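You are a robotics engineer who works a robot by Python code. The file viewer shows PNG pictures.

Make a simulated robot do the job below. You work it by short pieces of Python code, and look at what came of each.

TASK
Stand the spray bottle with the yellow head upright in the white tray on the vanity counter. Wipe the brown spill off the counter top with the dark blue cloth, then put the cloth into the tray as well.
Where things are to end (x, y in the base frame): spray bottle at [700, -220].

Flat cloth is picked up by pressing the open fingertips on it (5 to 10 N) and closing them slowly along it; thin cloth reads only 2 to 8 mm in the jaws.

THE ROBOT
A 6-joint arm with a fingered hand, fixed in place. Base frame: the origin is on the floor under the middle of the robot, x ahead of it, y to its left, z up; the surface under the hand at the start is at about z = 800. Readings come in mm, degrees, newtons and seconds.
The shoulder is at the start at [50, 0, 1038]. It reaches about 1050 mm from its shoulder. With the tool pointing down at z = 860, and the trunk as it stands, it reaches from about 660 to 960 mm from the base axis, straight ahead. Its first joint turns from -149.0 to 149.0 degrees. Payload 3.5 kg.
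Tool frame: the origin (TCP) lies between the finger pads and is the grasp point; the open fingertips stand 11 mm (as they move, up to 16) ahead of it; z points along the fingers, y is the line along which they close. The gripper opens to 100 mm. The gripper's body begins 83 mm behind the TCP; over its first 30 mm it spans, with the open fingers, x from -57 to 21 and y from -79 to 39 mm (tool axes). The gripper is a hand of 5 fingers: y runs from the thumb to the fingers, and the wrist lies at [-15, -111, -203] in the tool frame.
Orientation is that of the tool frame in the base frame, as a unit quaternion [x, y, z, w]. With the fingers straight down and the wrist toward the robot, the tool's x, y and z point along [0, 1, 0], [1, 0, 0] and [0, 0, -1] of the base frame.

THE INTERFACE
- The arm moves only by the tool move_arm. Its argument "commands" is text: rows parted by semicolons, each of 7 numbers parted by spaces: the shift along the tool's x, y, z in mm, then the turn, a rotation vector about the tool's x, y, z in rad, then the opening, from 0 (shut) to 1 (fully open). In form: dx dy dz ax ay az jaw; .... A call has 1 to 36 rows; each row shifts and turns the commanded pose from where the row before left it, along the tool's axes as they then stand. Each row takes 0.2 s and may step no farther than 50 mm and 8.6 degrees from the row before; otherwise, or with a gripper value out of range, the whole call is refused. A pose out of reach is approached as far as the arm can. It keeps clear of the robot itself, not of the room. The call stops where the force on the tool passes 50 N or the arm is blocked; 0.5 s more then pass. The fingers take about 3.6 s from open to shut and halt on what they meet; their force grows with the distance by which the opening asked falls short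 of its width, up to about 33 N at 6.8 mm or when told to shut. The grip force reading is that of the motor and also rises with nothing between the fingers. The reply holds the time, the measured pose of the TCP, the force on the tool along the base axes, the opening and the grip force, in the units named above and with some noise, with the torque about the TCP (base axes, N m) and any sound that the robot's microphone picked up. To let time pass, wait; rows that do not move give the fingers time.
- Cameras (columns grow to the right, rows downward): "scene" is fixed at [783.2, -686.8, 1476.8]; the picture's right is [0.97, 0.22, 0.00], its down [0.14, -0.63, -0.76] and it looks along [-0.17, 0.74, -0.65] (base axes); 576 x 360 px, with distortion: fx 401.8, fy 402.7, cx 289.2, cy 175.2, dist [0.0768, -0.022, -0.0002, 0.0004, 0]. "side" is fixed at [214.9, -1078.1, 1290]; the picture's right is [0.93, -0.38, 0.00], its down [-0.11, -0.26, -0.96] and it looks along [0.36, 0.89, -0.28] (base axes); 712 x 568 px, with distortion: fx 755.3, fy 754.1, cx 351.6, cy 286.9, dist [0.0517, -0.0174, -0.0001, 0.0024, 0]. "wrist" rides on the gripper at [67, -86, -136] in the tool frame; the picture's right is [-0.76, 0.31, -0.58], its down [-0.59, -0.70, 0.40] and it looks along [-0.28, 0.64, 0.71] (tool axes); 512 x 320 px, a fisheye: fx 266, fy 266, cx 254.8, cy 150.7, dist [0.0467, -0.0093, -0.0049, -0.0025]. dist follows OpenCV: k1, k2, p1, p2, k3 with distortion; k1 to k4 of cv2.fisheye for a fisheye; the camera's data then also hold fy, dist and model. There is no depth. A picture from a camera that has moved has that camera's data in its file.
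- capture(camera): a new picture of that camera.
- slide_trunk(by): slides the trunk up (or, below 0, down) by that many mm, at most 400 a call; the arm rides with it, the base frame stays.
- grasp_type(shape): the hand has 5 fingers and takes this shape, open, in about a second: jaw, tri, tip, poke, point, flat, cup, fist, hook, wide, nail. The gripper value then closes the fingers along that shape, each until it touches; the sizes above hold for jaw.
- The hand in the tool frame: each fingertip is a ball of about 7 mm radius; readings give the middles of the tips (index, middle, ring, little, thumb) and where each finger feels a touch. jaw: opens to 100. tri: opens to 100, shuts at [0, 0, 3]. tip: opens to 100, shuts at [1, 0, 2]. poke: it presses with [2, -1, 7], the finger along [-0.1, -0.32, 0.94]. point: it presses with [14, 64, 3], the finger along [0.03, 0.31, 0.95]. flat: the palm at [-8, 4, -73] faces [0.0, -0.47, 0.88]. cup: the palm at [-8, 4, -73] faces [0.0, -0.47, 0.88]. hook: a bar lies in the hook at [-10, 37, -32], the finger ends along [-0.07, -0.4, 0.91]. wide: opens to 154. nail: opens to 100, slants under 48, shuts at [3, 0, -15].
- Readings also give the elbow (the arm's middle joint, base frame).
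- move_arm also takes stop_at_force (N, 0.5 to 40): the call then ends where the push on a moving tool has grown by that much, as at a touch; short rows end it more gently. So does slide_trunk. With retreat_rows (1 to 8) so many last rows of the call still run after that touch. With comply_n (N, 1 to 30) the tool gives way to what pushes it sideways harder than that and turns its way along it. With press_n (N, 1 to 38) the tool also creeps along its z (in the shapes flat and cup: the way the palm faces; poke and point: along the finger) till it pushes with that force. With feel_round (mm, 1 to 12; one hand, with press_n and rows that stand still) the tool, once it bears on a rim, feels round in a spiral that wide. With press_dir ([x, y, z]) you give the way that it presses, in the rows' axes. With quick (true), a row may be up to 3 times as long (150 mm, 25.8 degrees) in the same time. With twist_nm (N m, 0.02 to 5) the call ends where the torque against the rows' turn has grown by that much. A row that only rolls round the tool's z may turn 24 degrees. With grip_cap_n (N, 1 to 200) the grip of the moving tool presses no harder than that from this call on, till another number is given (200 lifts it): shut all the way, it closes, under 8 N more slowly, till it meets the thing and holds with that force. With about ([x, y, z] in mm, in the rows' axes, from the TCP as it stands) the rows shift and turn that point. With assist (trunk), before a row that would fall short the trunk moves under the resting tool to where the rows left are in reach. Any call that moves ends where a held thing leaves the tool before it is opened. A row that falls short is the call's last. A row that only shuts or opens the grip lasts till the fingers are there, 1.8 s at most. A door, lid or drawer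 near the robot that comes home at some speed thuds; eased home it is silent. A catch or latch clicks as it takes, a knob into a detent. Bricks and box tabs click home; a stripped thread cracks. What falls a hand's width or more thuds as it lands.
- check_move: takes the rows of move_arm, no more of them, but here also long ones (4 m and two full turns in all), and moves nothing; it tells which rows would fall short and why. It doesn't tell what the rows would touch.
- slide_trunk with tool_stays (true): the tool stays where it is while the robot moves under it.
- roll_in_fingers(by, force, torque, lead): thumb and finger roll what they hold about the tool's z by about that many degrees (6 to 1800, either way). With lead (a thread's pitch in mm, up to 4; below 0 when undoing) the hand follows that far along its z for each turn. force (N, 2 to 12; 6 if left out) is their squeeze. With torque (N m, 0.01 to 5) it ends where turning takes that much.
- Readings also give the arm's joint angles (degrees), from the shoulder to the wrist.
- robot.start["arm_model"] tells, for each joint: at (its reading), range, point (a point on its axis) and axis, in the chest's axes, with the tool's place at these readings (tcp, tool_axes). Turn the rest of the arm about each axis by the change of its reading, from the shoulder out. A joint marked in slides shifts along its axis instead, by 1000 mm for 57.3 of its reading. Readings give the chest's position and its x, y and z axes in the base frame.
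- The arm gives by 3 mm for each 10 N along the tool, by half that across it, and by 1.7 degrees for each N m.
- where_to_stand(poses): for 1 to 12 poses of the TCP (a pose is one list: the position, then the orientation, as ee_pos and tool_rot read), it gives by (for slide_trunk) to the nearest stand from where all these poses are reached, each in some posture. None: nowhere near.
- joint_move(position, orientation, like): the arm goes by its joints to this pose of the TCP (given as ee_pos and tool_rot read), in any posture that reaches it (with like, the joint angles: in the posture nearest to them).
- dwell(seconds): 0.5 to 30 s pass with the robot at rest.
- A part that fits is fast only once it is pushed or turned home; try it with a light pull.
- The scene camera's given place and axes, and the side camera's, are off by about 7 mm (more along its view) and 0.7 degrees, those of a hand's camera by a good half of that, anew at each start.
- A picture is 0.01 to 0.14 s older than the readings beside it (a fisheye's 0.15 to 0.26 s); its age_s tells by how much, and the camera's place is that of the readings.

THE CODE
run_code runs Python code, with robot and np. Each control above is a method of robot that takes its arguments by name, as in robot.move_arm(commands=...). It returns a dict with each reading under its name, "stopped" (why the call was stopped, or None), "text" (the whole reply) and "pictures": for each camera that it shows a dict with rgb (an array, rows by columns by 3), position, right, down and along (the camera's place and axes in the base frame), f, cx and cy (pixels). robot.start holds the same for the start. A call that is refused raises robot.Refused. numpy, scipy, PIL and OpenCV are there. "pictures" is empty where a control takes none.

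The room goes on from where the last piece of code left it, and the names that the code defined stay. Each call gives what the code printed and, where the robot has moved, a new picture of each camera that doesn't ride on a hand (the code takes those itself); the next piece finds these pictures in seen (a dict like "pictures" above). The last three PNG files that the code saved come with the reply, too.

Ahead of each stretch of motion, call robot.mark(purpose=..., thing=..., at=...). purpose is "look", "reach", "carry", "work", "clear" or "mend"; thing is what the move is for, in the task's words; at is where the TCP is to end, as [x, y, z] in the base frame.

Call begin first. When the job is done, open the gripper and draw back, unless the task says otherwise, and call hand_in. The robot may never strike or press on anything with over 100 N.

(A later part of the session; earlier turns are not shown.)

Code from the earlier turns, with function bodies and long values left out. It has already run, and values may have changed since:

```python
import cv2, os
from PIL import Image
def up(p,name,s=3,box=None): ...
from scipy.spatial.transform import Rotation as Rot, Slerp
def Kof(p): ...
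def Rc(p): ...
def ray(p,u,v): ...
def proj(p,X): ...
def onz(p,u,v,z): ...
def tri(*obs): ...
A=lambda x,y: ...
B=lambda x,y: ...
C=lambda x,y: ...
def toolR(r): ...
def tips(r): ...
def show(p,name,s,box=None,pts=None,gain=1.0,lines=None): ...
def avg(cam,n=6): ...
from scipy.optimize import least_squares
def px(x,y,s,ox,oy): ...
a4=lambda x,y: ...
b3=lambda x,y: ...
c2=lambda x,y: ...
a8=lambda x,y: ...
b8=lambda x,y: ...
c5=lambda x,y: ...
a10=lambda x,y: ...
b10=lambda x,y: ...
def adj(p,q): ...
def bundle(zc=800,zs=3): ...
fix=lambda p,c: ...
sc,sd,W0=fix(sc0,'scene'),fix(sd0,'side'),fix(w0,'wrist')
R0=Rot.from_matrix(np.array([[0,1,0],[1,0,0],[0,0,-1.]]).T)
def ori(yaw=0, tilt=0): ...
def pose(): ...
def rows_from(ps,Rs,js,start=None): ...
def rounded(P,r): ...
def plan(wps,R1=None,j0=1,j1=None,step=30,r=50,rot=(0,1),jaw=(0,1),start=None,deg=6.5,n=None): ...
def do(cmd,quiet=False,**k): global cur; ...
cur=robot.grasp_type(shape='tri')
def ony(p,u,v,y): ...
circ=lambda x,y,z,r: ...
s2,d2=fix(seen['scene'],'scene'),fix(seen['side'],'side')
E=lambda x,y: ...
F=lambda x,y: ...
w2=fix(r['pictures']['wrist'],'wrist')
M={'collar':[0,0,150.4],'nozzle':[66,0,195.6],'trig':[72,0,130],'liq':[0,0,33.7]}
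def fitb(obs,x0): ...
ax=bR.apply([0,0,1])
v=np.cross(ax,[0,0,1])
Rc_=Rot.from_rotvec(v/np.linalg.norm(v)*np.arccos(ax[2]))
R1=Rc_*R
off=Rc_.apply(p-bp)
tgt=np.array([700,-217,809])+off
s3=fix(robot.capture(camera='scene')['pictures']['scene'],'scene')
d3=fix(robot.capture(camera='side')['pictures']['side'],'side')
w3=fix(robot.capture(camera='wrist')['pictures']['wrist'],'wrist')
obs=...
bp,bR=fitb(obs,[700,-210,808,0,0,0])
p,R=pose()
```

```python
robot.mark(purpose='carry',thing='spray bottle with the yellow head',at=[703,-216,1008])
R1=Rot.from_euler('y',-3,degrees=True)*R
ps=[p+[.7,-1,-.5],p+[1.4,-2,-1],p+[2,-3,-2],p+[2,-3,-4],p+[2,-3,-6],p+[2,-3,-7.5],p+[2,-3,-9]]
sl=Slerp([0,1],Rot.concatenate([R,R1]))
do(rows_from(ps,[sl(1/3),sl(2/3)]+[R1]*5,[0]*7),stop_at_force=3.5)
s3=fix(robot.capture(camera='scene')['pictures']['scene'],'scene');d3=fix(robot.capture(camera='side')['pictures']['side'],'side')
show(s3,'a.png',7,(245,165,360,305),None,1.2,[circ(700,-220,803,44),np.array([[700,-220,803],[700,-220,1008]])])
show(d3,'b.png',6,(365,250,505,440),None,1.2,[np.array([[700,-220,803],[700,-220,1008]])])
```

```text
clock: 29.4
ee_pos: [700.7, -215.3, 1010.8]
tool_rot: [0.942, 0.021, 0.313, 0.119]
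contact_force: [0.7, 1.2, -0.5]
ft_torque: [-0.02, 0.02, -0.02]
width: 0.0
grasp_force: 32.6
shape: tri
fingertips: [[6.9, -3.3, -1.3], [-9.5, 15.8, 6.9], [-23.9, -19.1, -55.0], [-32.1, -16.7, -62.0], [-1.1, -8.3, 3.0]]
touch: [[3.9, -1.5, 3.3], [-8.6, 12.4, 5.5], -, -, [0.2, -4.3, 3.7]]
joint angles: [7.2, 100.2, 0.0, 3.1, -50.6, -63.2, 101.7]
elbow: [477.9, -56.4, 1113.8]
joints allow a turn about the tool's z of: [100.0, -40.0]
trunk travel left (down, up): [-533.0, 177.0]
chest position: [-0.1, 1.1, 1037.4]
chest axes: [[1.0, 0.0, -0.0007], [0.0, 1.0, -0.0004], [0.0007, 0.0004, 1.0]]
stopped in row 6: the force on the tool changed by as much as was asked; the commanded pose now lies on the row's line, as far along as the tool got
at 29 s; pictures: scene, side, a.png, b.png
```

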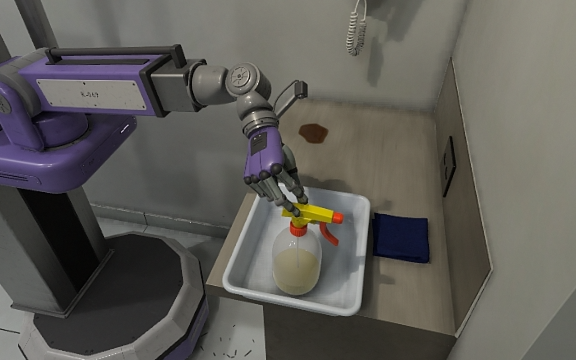

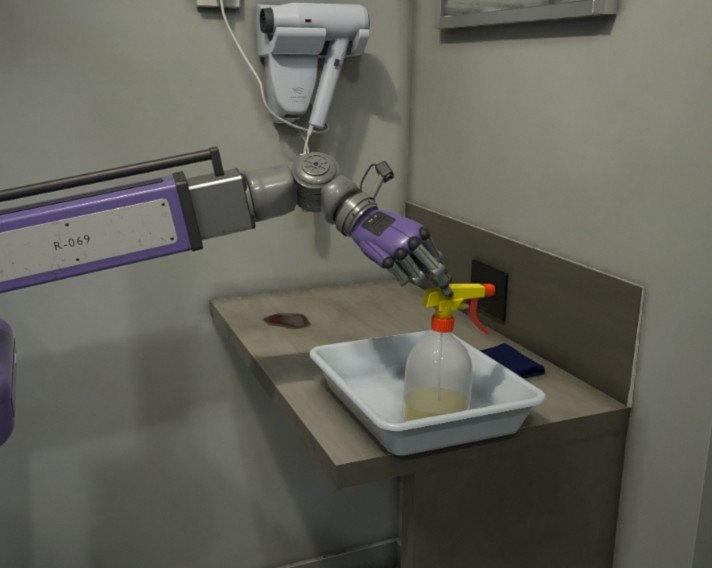

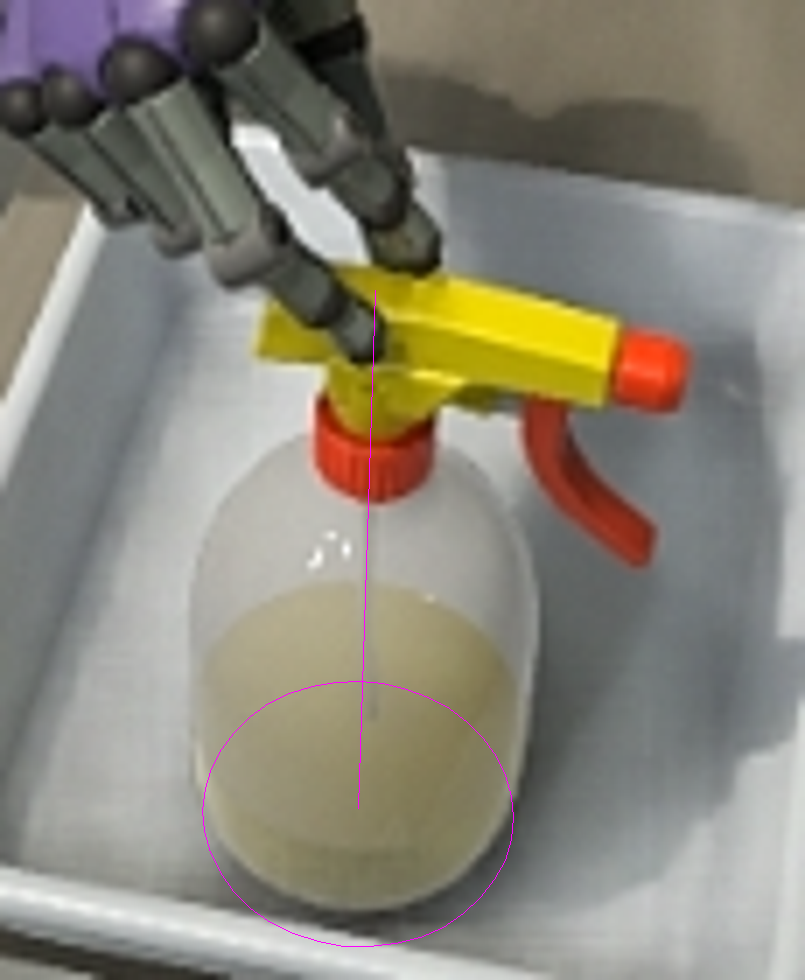

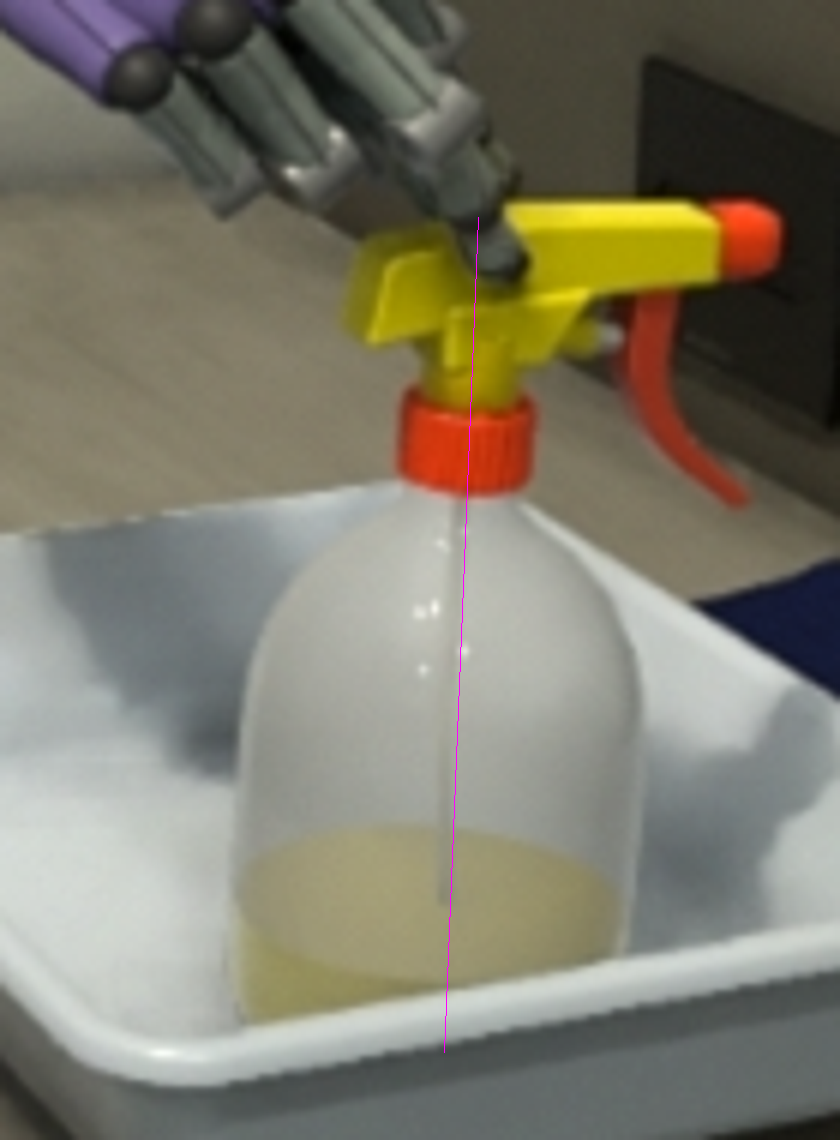

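```python
p,R=pose();yt=R.apply([0,1,0])
robot.mark(purpose='clear',thing='spray bottle with the yellow head',at=[694,-216,1050])
ps=[p+2*yt,p+4*yt,p+4*yt+[0,0,2],p+4*yt+[0,0,4],p+4*yt+[-1,0,8],p+4*yt+[-2,0,15],p+4*yt+[-4,1,25],p+4*yt+[-6,3,38]]
do(rows_from(ps,[R]*8,[.06,.12,.18,.24,.3,.36,.42,.48]),quiet=True);print(cur['ee_pos'],cur['width'],cur['contact_force'],cur['stopped'],cur.get('touch'))
if not cur['stopped']:
    robot.mark(purpose='reach',thing='dark blue cloth',at=[898,-53,818])
    do(plan([[720,-185,1075],[885,-58,1020],[898,-53,900]],R0,.48,1,step=32,r=70),quiet=True)
    cur=robot.grasp_type(shape='jaw');print(cur['text'])
w4=fix(avg('wrist',2),'wrist')
clo=np.array([[838,2,808],[957,2,808],[957,-118,808],[840,-118,808],[838,2,808]])
show(w4,'c.png',2.5,None,tips(cur),1.6,[clo])
```

```text
[695.1, -214.9, 1050.2] 47.3 [-1.0, 0.0, 0.0] None None
clock: 36.3
ee_pos: [898.6, -52.7, 898.9]
tool_rot: [0.709, 0.705, 0.001, -0.001]
contact_force: [-0.6, -0.3, 0.2]
ft_torque: [-0.01, 0.04, 0.02]
width: 99.8
grasp_force: 0.2
shape: jaw
fingertips: [[5.7, 55.0, 0.4], [-9.6, 56.5, 4.2], [-26.8, 51.7, 2.9], [-43.4, 43.6, -15.8], [-0.6, -57.8, 2.6]]
joint angles: [5.3, 95.1, 0.0, 15.0, 3.9, -58.2, -6.0]
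elbow: [688.3, -59.2, 1094.1]
trunk travel left (down, up): [-533.0, 177.0]
chest position: [0.4, 1.2, 1037.4]
chest axes: [[1.0, 0.0, -0.0012], [0.0, 1.0, -0.0005], [0.0012, 0.0005, 1.0]]
at 36 s; pictures: scene, side, c.png
```

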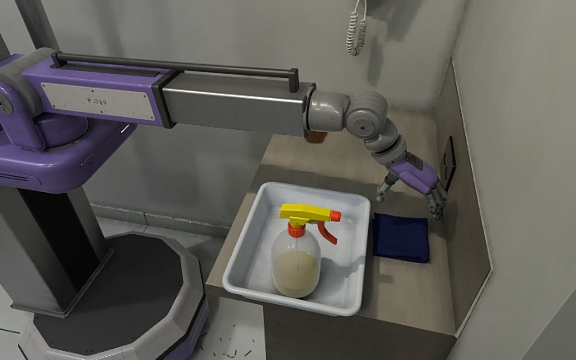

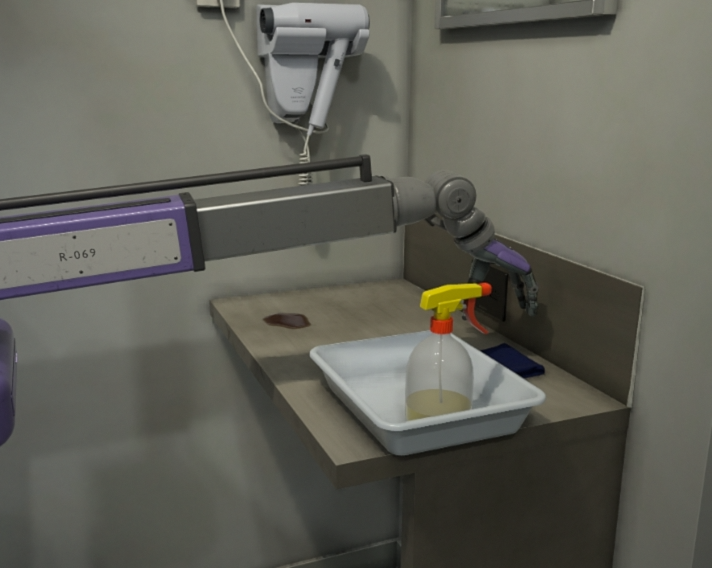

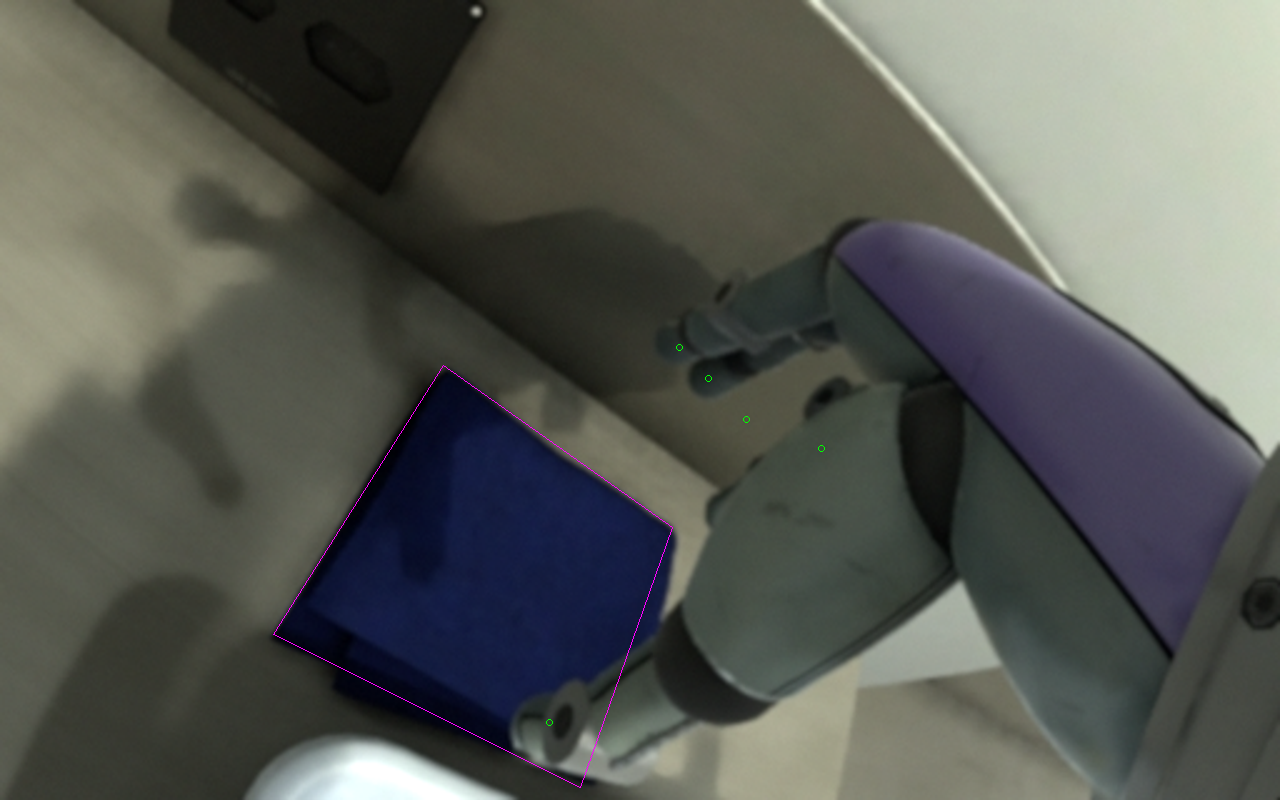

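```python
do(plan([[898,-53,832]],R0,1,.75,step=20),quiet=True);print(cur['ee_pos'],cur['width'],cur['contact_force'],cur['stopped'])
do('; '.join(['0 0 4 0 0 0 .75']*6),stop_at_force=4)
if cur['ee_pos'][2]<828:
    do('; '.join(['0 0 0 0 0 0 %.3f'%j for j in list(np.linspace(.75,0,21))+[0,0]]),press_n=7)
def look(g=2.0,sb=None,db=None,lines=None):
    global Ws,Ss,Ds
    Ws=fix(robot.capture(camera='wrist')['pictures']['wrist'],'wrist');Ss=fix(robot.capture(camera='scene')['pictures']['scene'],'scene');Ds=fix(robot.capture(camera='side')['pictures']['side'],'side')
    p,R=pose()
    show(Ws,'c.png',2.2,None,tips(cur),g,lines)
    u,v=proj(Ss,p)[0].astype(int);show(Ss,'a.png',6,sb or (u-75,v-55,u+75,v+75),tips(cur),g*.8,lines)
    u,v=proj(Ds,p)[0].astype(int);show(Ds,'b.png',5,db or (u-90,v-70,u+90,v+90),tips(cur),g*.8,lines)
look()
```

```text
[899.3, -54.8, 832.6] 72.6 [0.0, 0.2, 0.1] None
clock: 39.6
ee_pos: [898.5, -54.4, 816.7]
tool_rot: [0.706, 0.708, 0.0, 0.001]
contact_force: [-0.1, 0.8, 1.7]
ft_torque: [-0.03, -0.05, 0.0]
width: 75.6
grasp_force: 0.1
shape: jaw
fingertips: [[5.6, 43.8, 3.4], [-12.0, 44.0, 4.3], [-27.0, 45.1, -1.5], [-43.4, 43.6, -15.8], [0.2, -45.2, 2.8]]
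joint angles: [5.4, 88.7, 0.0, 14.9, 4.2, -51.8, -7.0]
elbow: [687.8, -60.0, 1020.2]
joints allow a turn about the tool's z of: [80.0, -50.0]
trunk travel left (down, up): [-533.0, 177.0]
chest position: [-0.0, 1.2, 1037.4]
chest axes: [[1.0, 0.0, -0.0009], [0.0, 1.0, -0.0005], [0.0009, 0.0005, 1.0]]
stopped in row 6: the force on the tool changed by as much as was asked; the commanded pose now lies on the row's line, as far along as the tool got
clock: 48.0
ee_pos: [899.4, -54.6, 816.1]
tool_rot: [0.707, 0.708, 0.001, 0.002]
contact_force: [1.0, -1.0, 6.8]
mean force: [0.42, -0.05, 6.31]
ft_torque: [-0.04, -0.15, 0.0]
width: 11.1
grasp_force: 33.1
shape: jaw
fingertips: [[5.6, 15.5, 2.9], [-10.4, 14.7, 2.8], [-27.9, 12.0, 0.4], [-43.4, 11.4, -10.5], [0.7, -5.9, 0.3]]
joint angles: [5.4, 88.5, 0.0, 14.9, 4.2, -51.3, -7.1]
elbow: [686.3, -60.0, 1021.9]
joints allow a turn about the tool's z of: [80.0, -50.0]
trunk travel left (down, up): [-533.0, 177.0]
chest position: [-0.4, 1.2, 1037.5]
chest axes: [[1.0, 0.0, -0.0005], [0.0, 1.0, -0.0005], [0.0005, 0.0005, 1.0]]
at 48 s; pictures: scene, side, c.png, a.png, b.png
```

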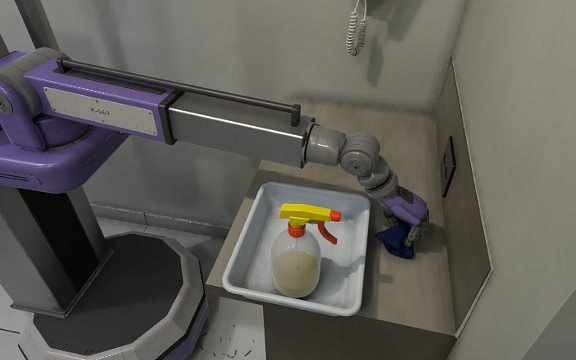

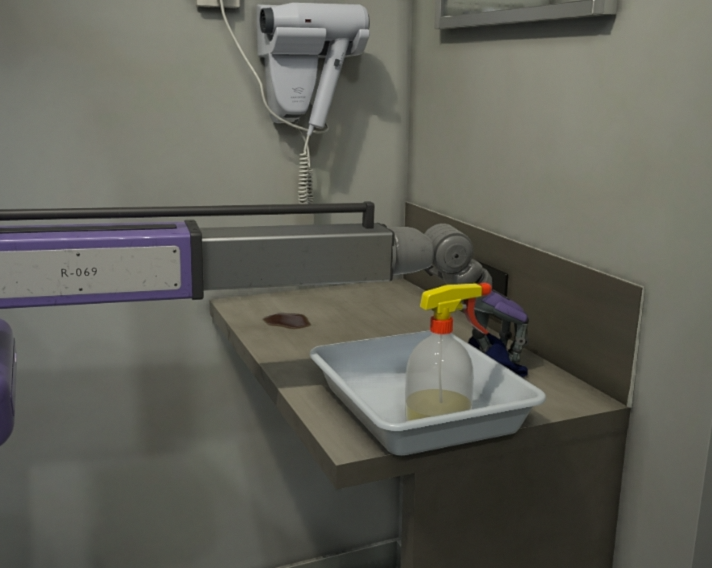

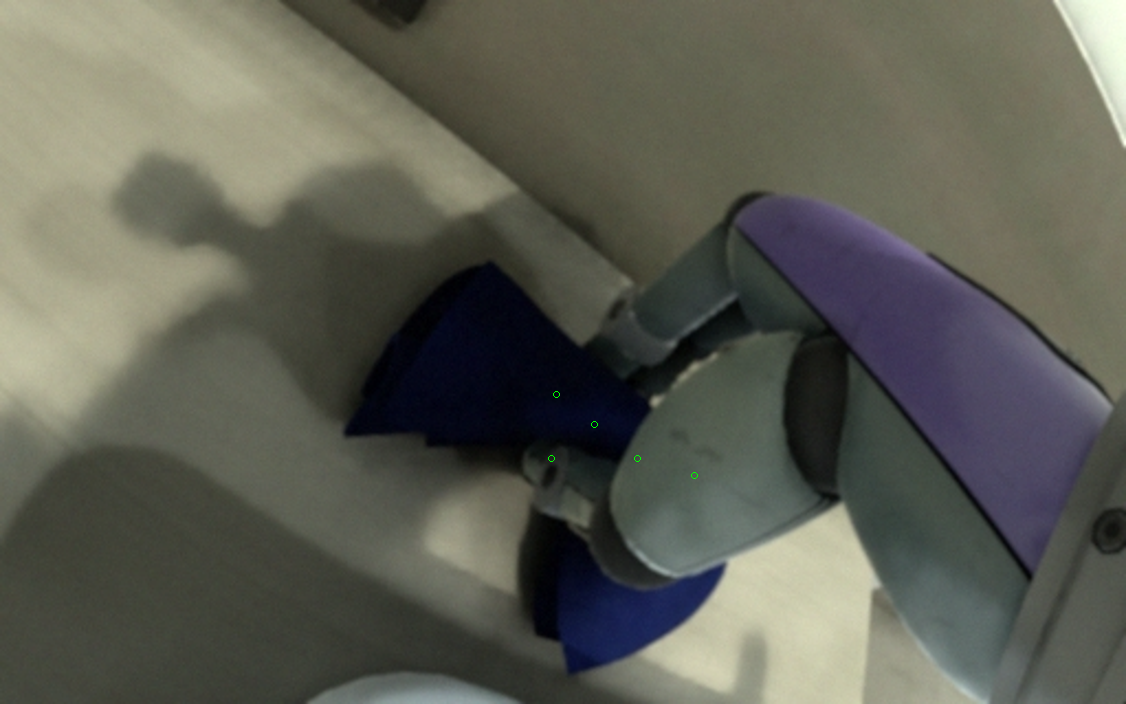

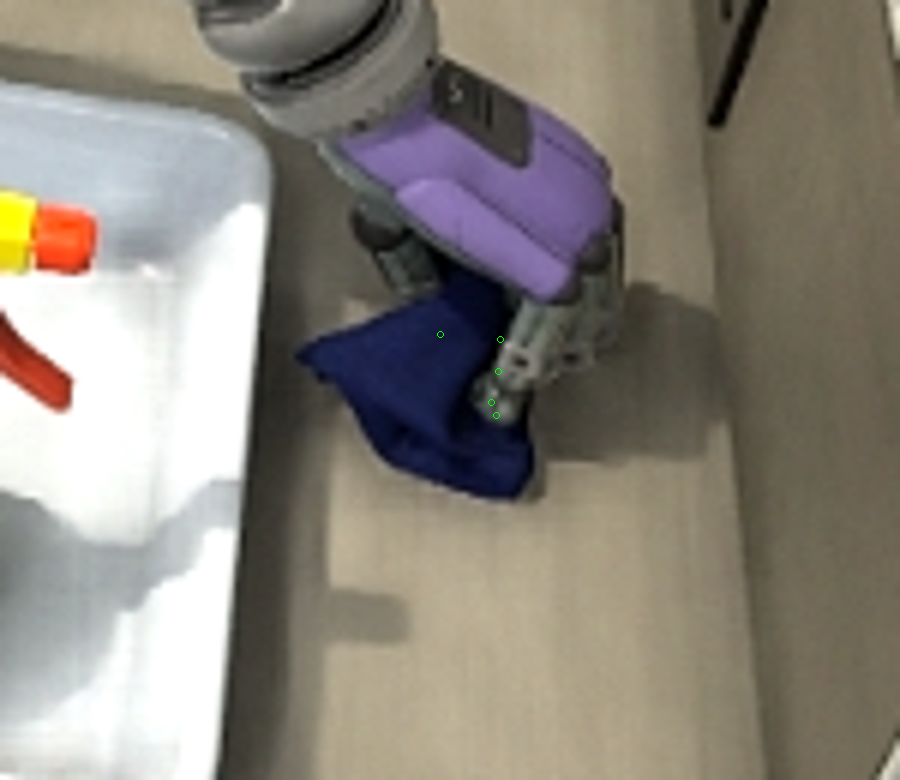

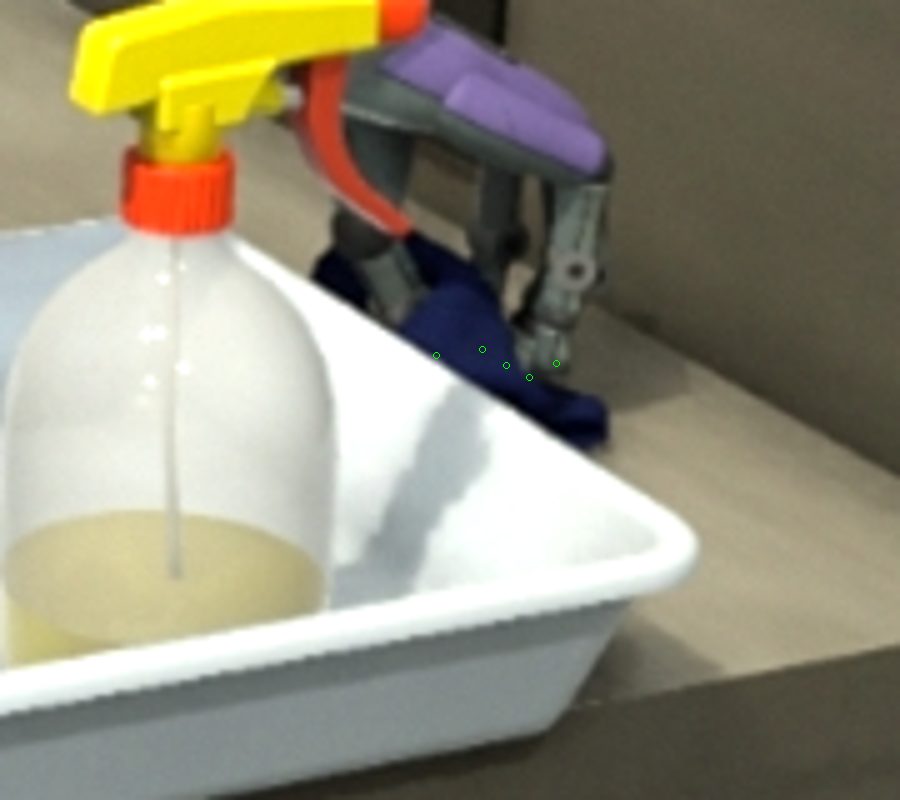

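```python
def ortho(p,x0=520,x1=800,y0=170,y1=450,z=800,s=3):
    xs=np.arange(x1,x0,-1/s);ys=np.arange(y1,y0,-1/s);X,Y=np.meshgrid(xs,ys,indexing='ij')
    uv=proj(p,np.c_[X.ravel(),Y.ravel(),np.full(X.size,z)]).reshape(*X.shape,2).astype('float32')
    return cv2.remap(np.asarray(p['rgb']).astype('float32'),uv[...,0],uv[...,1],cv2.INTER_CUBIC),X,Y
for c in (sc,W0):
    im,X,Y=ortho(c);m=(im[...,0]>1.35*im[...,1]);print(X[m].min(),X[m].max(),Y[m].min(),Y[m].max(),X[m].mean(),Y[m].mean())
cn=max(cv2.findContours(m.astype('uint8'),cv2.RETR_EXTERNAL,cv2.CHAIN_APPROX_NONE)[0],key=len)[::15,0]
spill=np.array([[X[r_,c_],Y[r_,c_],800] for c_,r_ in cn]);spill=np.r_[spill,spill[:1]]
ps=np.array([[580,305,870],[580,305,815],[715,305,815],[715,270,815],[580,270,815],[580,345,815],[715,345,815]])
print(robot.check_move(commands=rows_from(ps,[R0]*7,[0]*7))['text'])
robot.mark(purpose='carry',thing='dark blue cloth',at=[578,305,818])
do(plan([[899,-50,925],[800,130,925],[590,295,910],[578,305,860]],R0,0,0,step=32,r=60))
look()
```

```text
600.3333333333106 680.3333333333197 253.0000000000112 349.33333333333906 642.2220696494462 301.9560654028641
520.3333333333015 675.6666666666525 251.66666666667794 450.0 636.8221632994782 304.4638383758517
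every row is in reach
fingertips at the last pose, as now bent (base frame): [[728.0, 351.0, 808.0], [728.0, 333.0, 809.0], [723.0, 316.0, 812.0], [724.0, 301.0, 823.0], [707.0, 345.0, 812.0]]
clock: 53.4
ee_pos: [577.4, 305.2, 856.9]
tool_rot: [0.706, 0.708, -0.001, 0.001]
contact_force: [-0.1, -0.4, 0.1]
ft_torque: [-0.04, -0.06, -0.01]
width: 10.4
grasp_force: 33.4
shape: jaw
fingertips: [[7.4, 14.9, 3.5], [-12.1, 15.2, 4.1], [-28.4, 9.8, -0.1], [-43.4, 11.4, -10.5], [1.9, -5.7, 0.4]]
joint angles: [-34.7, 92.6, 0.0, 1.5, -22.6, -62.6, 39.7]
elbow: [383.9, 231.5, 1051.7]
joints allow a turn about the tool's z of: [90.0, -100.0]
trunk travel left (down, up): [-533.0, 177.0]
chest position: [0.1, 1.4, 1038.5]
chest axes: [[1.0, 0.0, -0.0005], [0.0, 1.0, -0.0014], [0.0005, 0.0014, 1.0]]
at 53 s; pictures: scene, side, c.png, a.png, b.png
```

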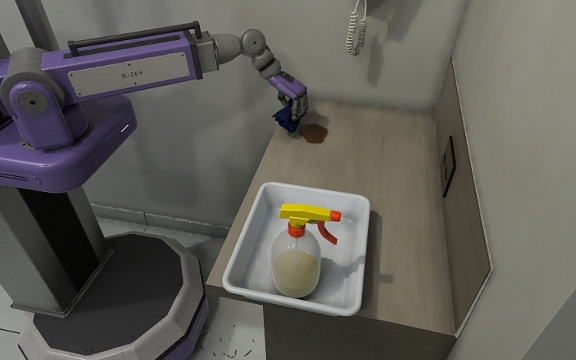

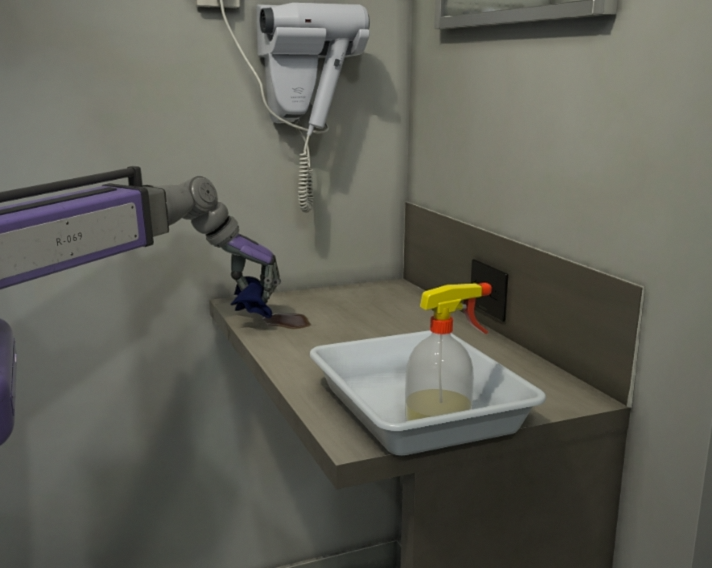

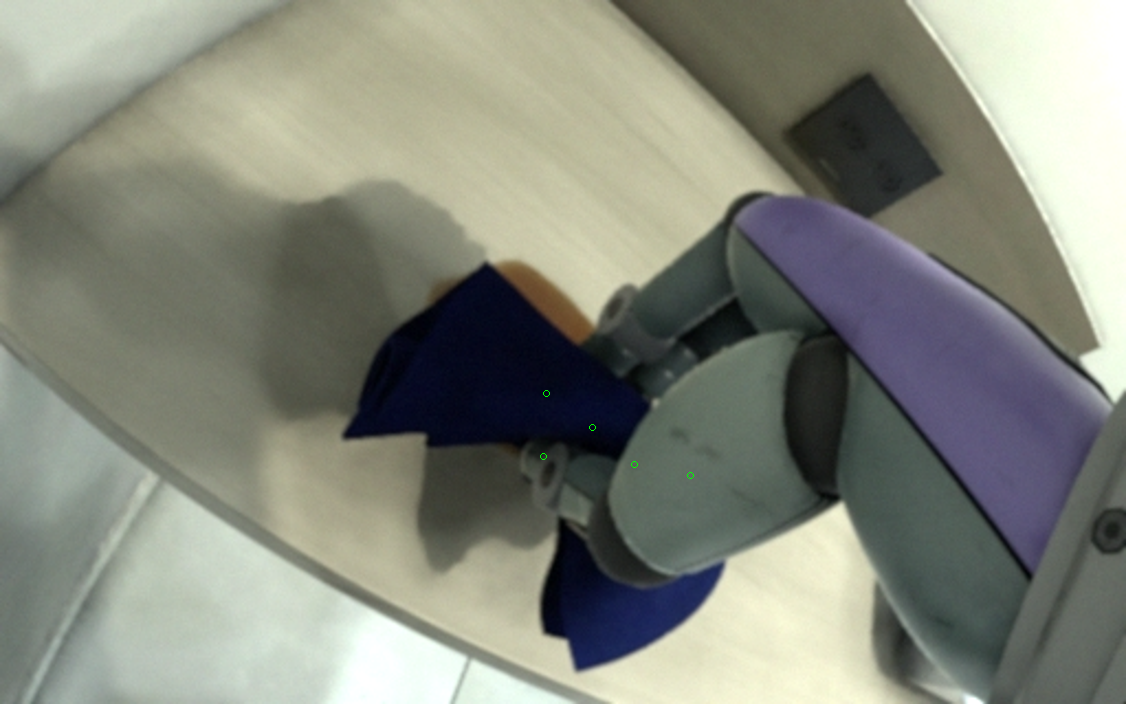

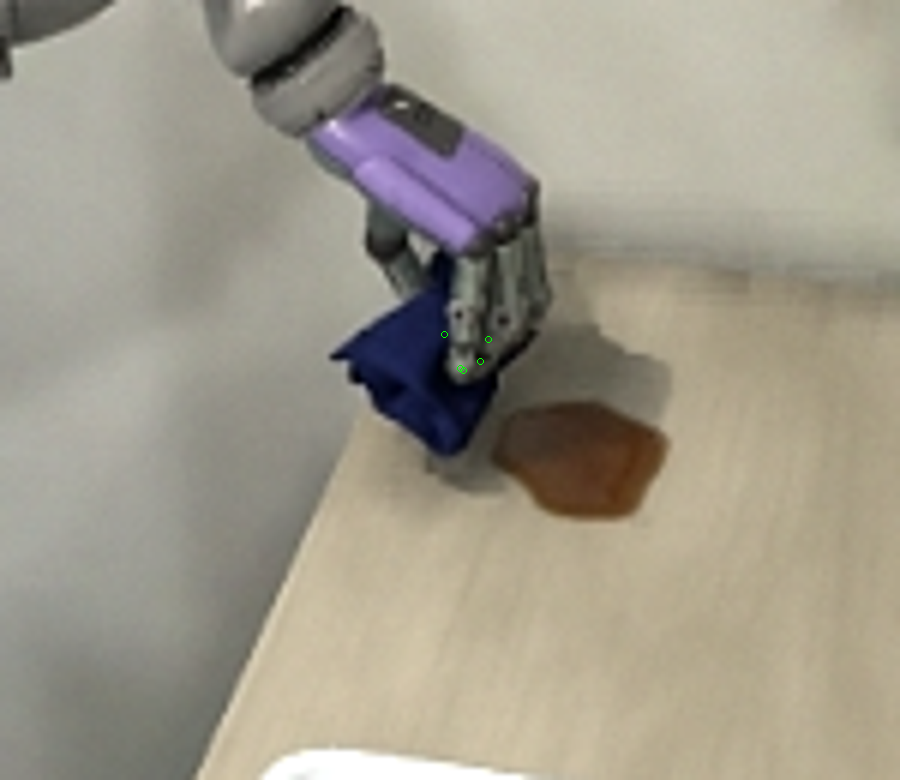

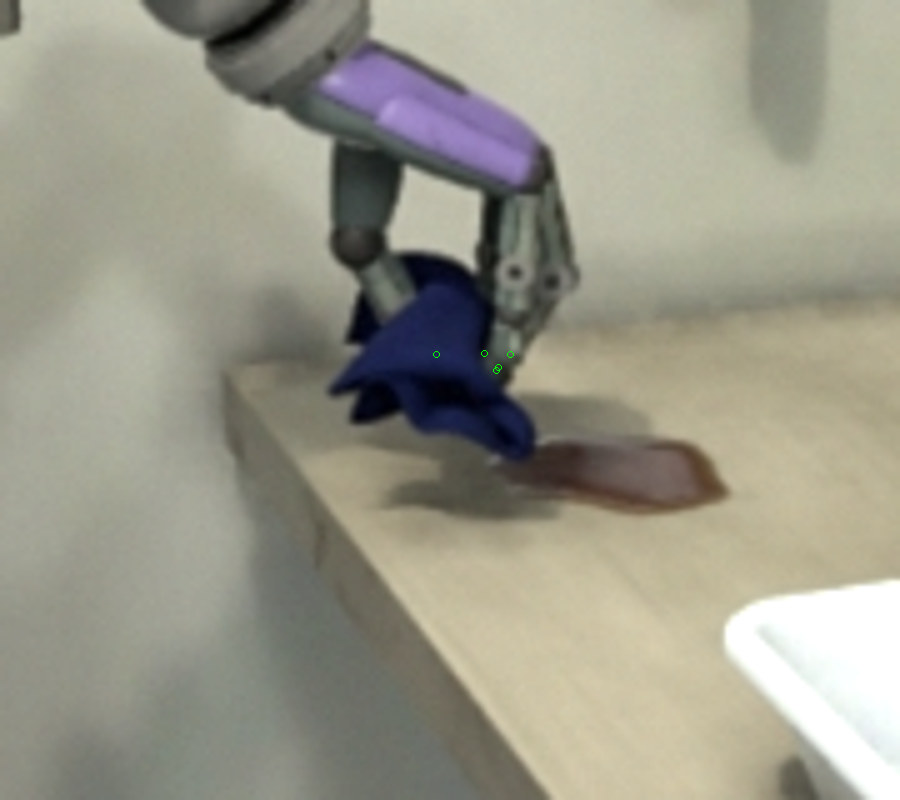

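```python
robot.mark(purpose='work',thing='brown spill',at=[712,305,816])
do('; '.join(['0 0 5 0 0 0 0']*10),stop_at_force=4,quiet=True);print(cur['ee_pos'],cur['width'],cur['contact_force'],cur['stopped'])
p,R=pose()
do('0 0 0 0 0 0 0; '+plan([[712,305,p[2]]],None,0,0,step=10),press_n=7)
def look2():
    look(1.6,(265,85,385,175),(225,255,375,365))
    ims=[np.clip(ortho(c,s=2)[0]*1.5,0,255).astype('uint8') for c in (Ss,Ds,Ws)]
    for im in ims: cv2.polylines(im,[np.c_[(450-spill[:,1])*2,(800-spill[:,0])*2].astype('int32')],True,(255,0,255),1)
    Image.fromarray(np.hstack(ims)).save('d.png')
look2()
```

```text
[576.8, 301.4, 821.7] 10.3 [0.7, -1.2, 0.6] stopped in row 10: the force on the tool changed by as much as was asked; the commanded pose now lies on the row's line, as far along as the tool got
clock: 59.8
ee_pos: [711.1, 306.1, 815.3]
tool_rot: [0.706, 0.708, -0.002, 0.0]
contact_force: [-3.7, 0.3, 7.1]
ft_torque: [-0.02, 0.01, 0.0]
width: 10.4
grasp_force: 33.0
shape: jaw
fingertips: [[7.4, 14.9, 3.5], [-12.1, 15.2, 4.1], [-27.9, 9.2, 0.2], [-43.4, 11.4, -10.5], [1.9, -5.7, 0.4]]
joint angles: [-27.8, 88.3, 0.0, 8.2, -19.6, -56.4, 33.8]
elbow: [510.8, 244.3, 1024.5]
joints allow a turn about the tool's z of: [100.0, -150.0]
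trunk travel left (down, up): [-533.0, 177.0]
chest position: [-0.6, 1.5, 1038.5]
chest axes: [[1.0, 0.0, 0.0002], [0.0, 1.0, -0.0011], [-0.0002, 0.0011, 1.0]]
at 60 s; pictures: scene, side, a.png, b.png, d.png
```

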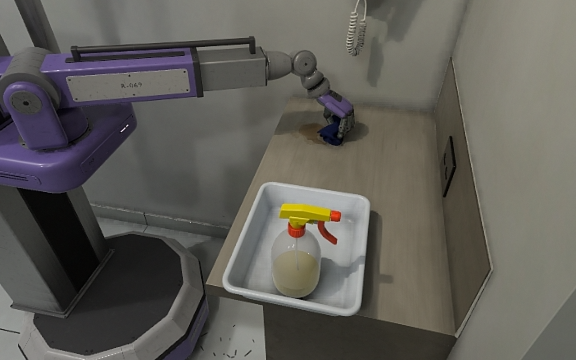

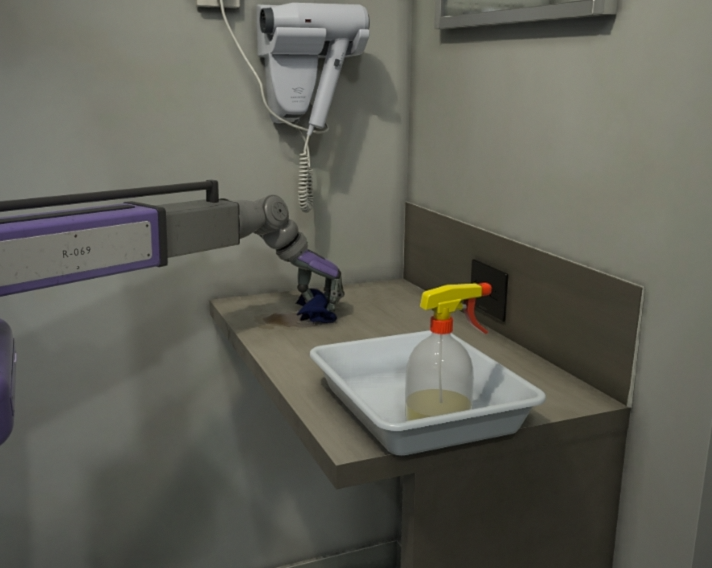

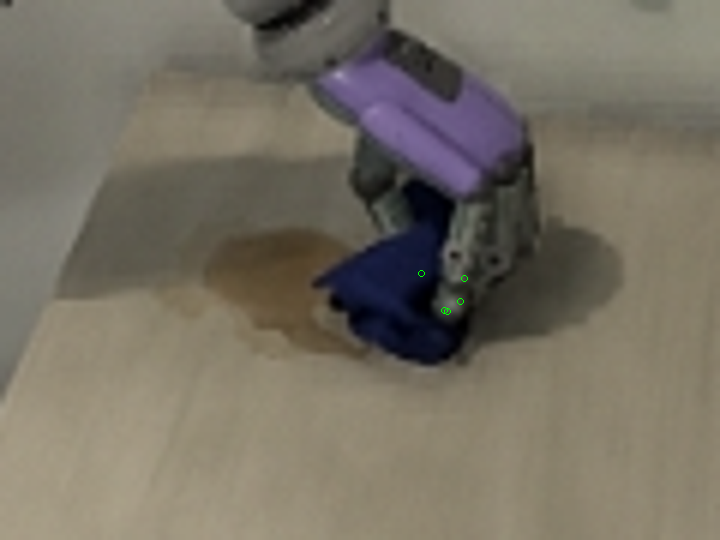

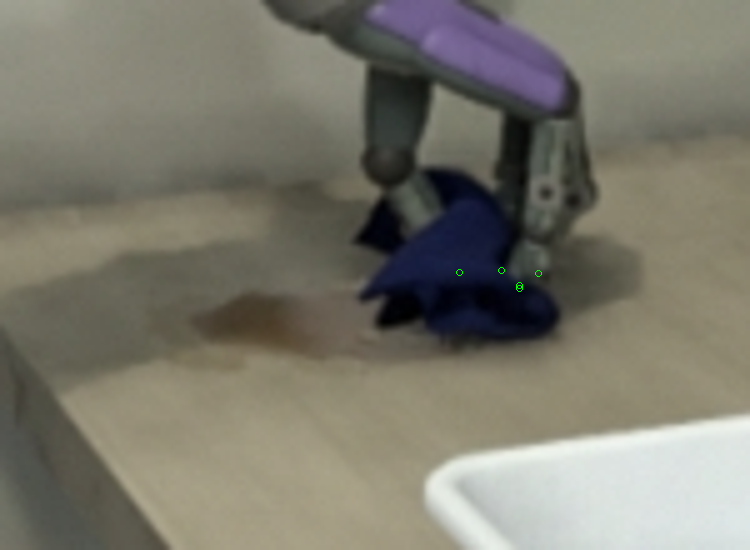

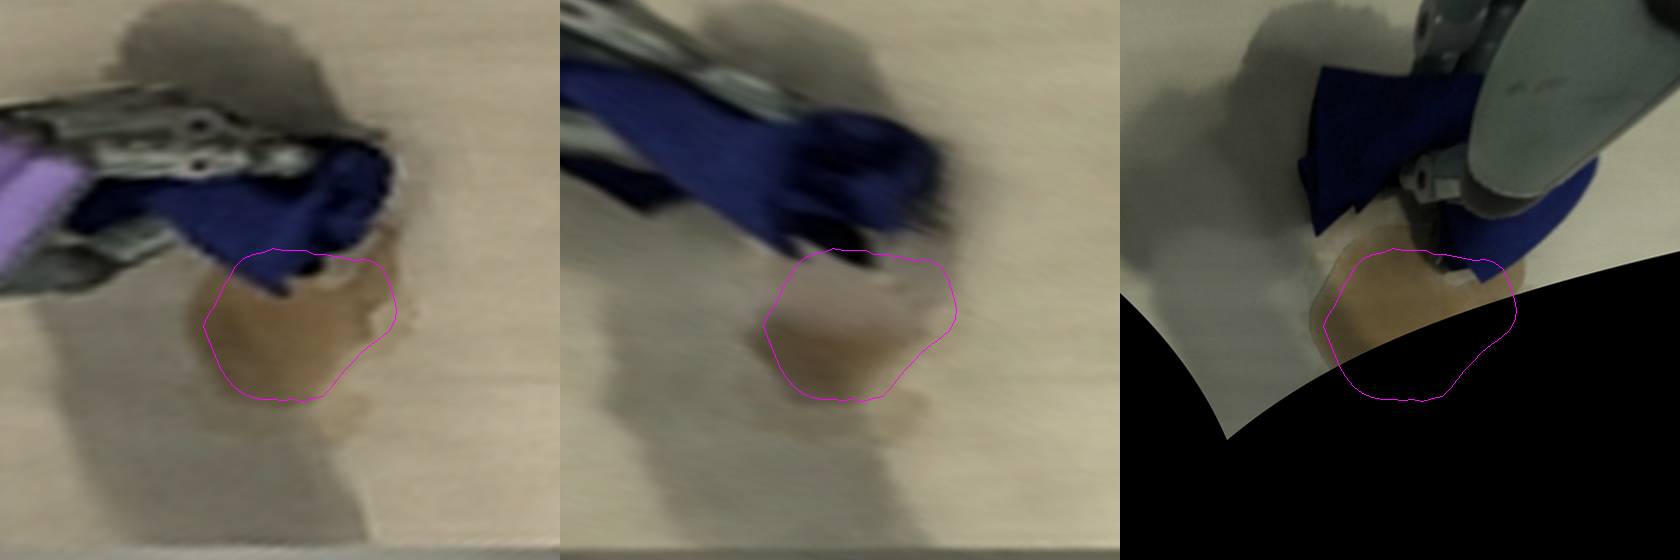

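```python
def wipe(pts,step=11,f=8,r=15):
    p,R=pose()
    rows=plan([[x,y,p[2]] for x,y in pts],None,0,0,step=step,r=r).split('; ')
    k=int(np.ceil(len(rows)/36));m=int(np.ceil(len(rows)/k))
    for i in range(0,len(rows),m):
        do('; '.join(rows[i:i+m]),press_n=f,quiet=True);print(cur['clock'],cur['ee_pos'],cur['width'],cur['contact_force'],cur['stopped'],cur.get('touch'))
        if cur['stopped']: break
robot.mark(purpose='work',thing='brown spill',at=[720,368,816])
wipe([(712,337),(572,337),(572,368),(720,368)])
look2()
```

```text
66.9 [718.0, 368.9, 815.3] 8.1 [-5.6, -0.2, 9.0] None None
at 67 s; pictures: scene, side, a.png, b.png, d.png
```

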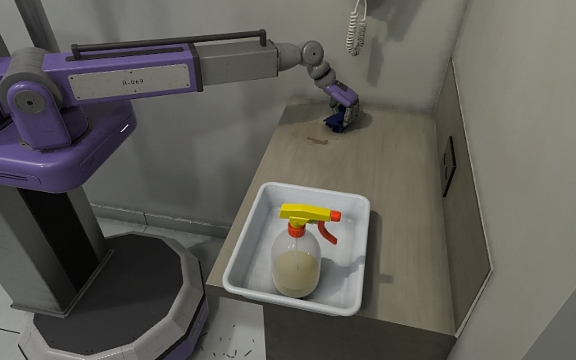

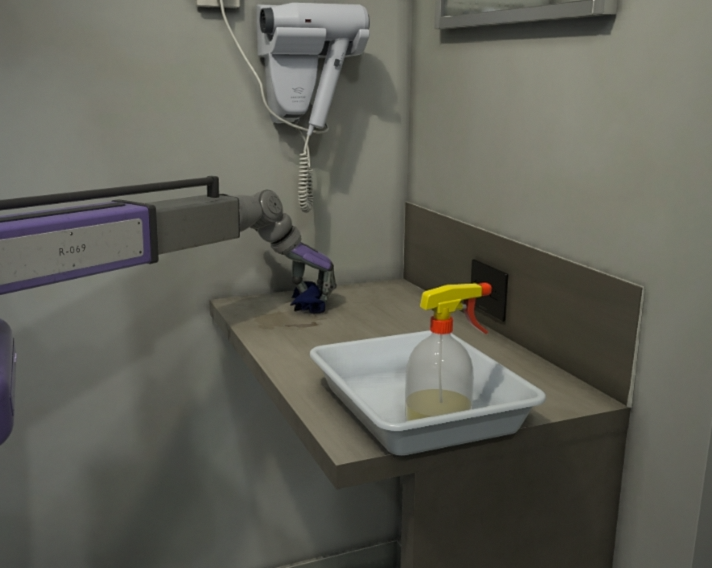

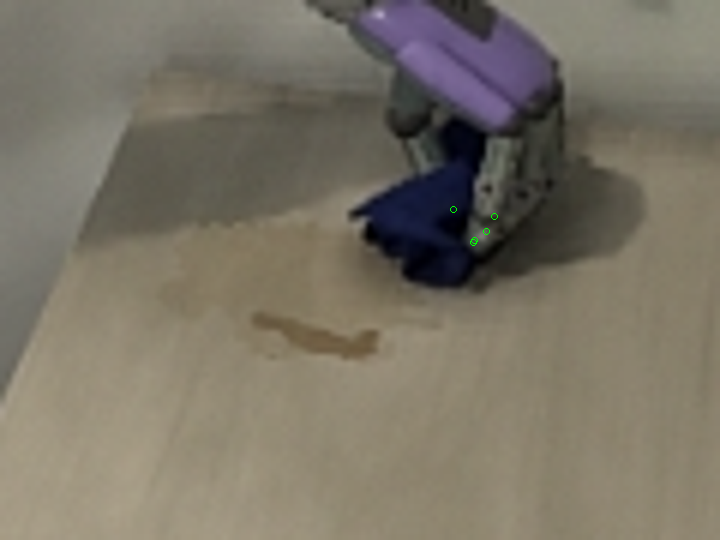

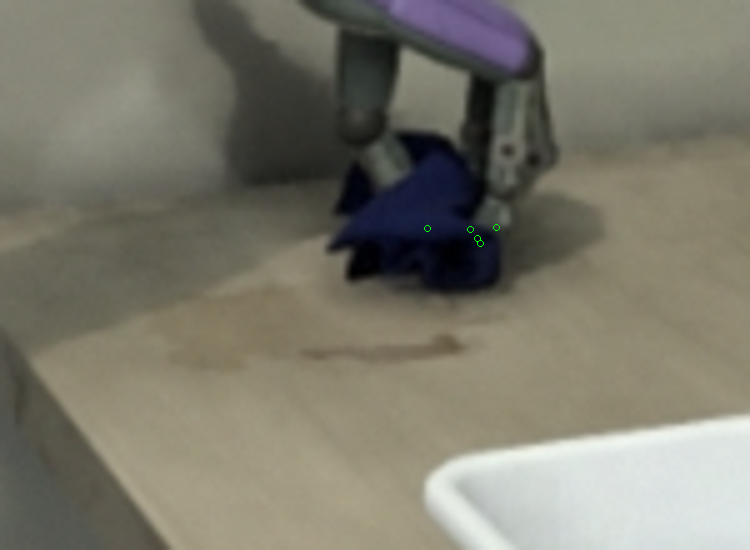

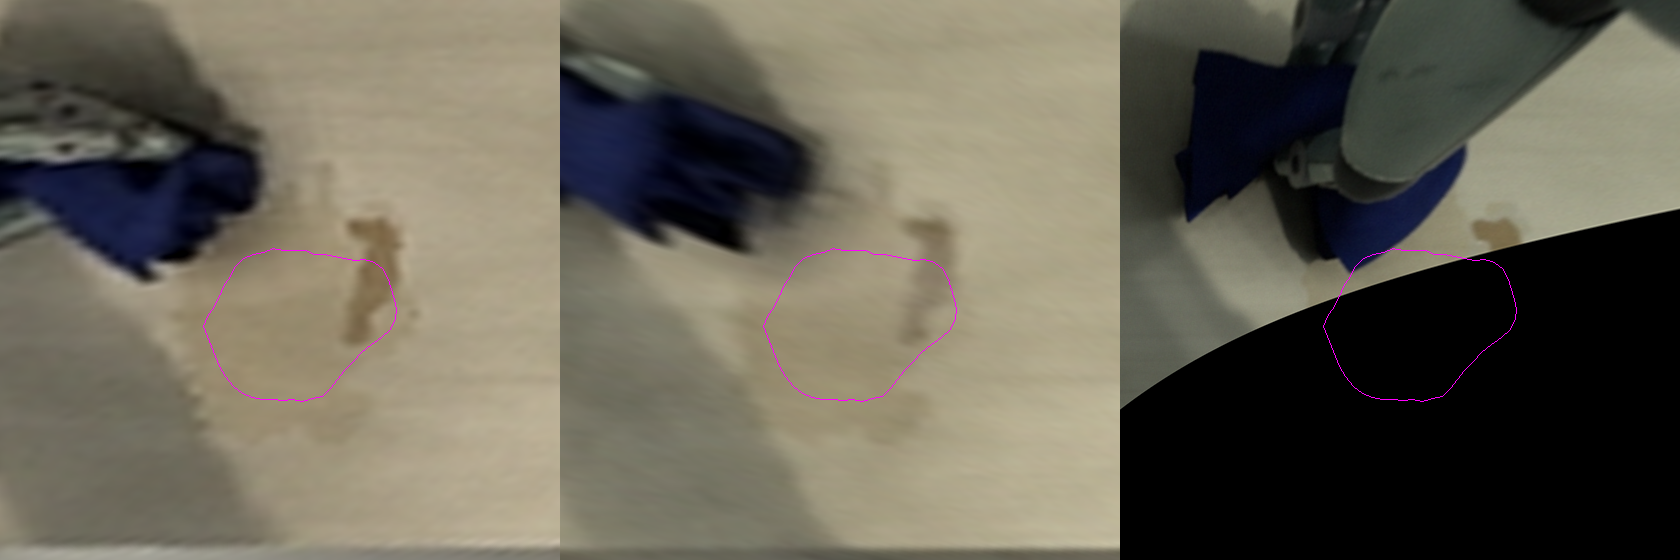

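```python
robot.mark(purpose='work',thing='brown spill',at=[730,318,816])
wipe([(714,280),(570,282),(562,318),(730,318)],step=12)
look2()
```

```text
71.1 [590.5, 280.7, 817.1] 8.1 [3.9, 0.7, 7.5] None None
75.4 [732.1, 317.5, 815.4] 7.9 [-4.1, -0.3, 6.3] None None
at 75 s; pictures: scene, side, a.png, b.png, d.png
```

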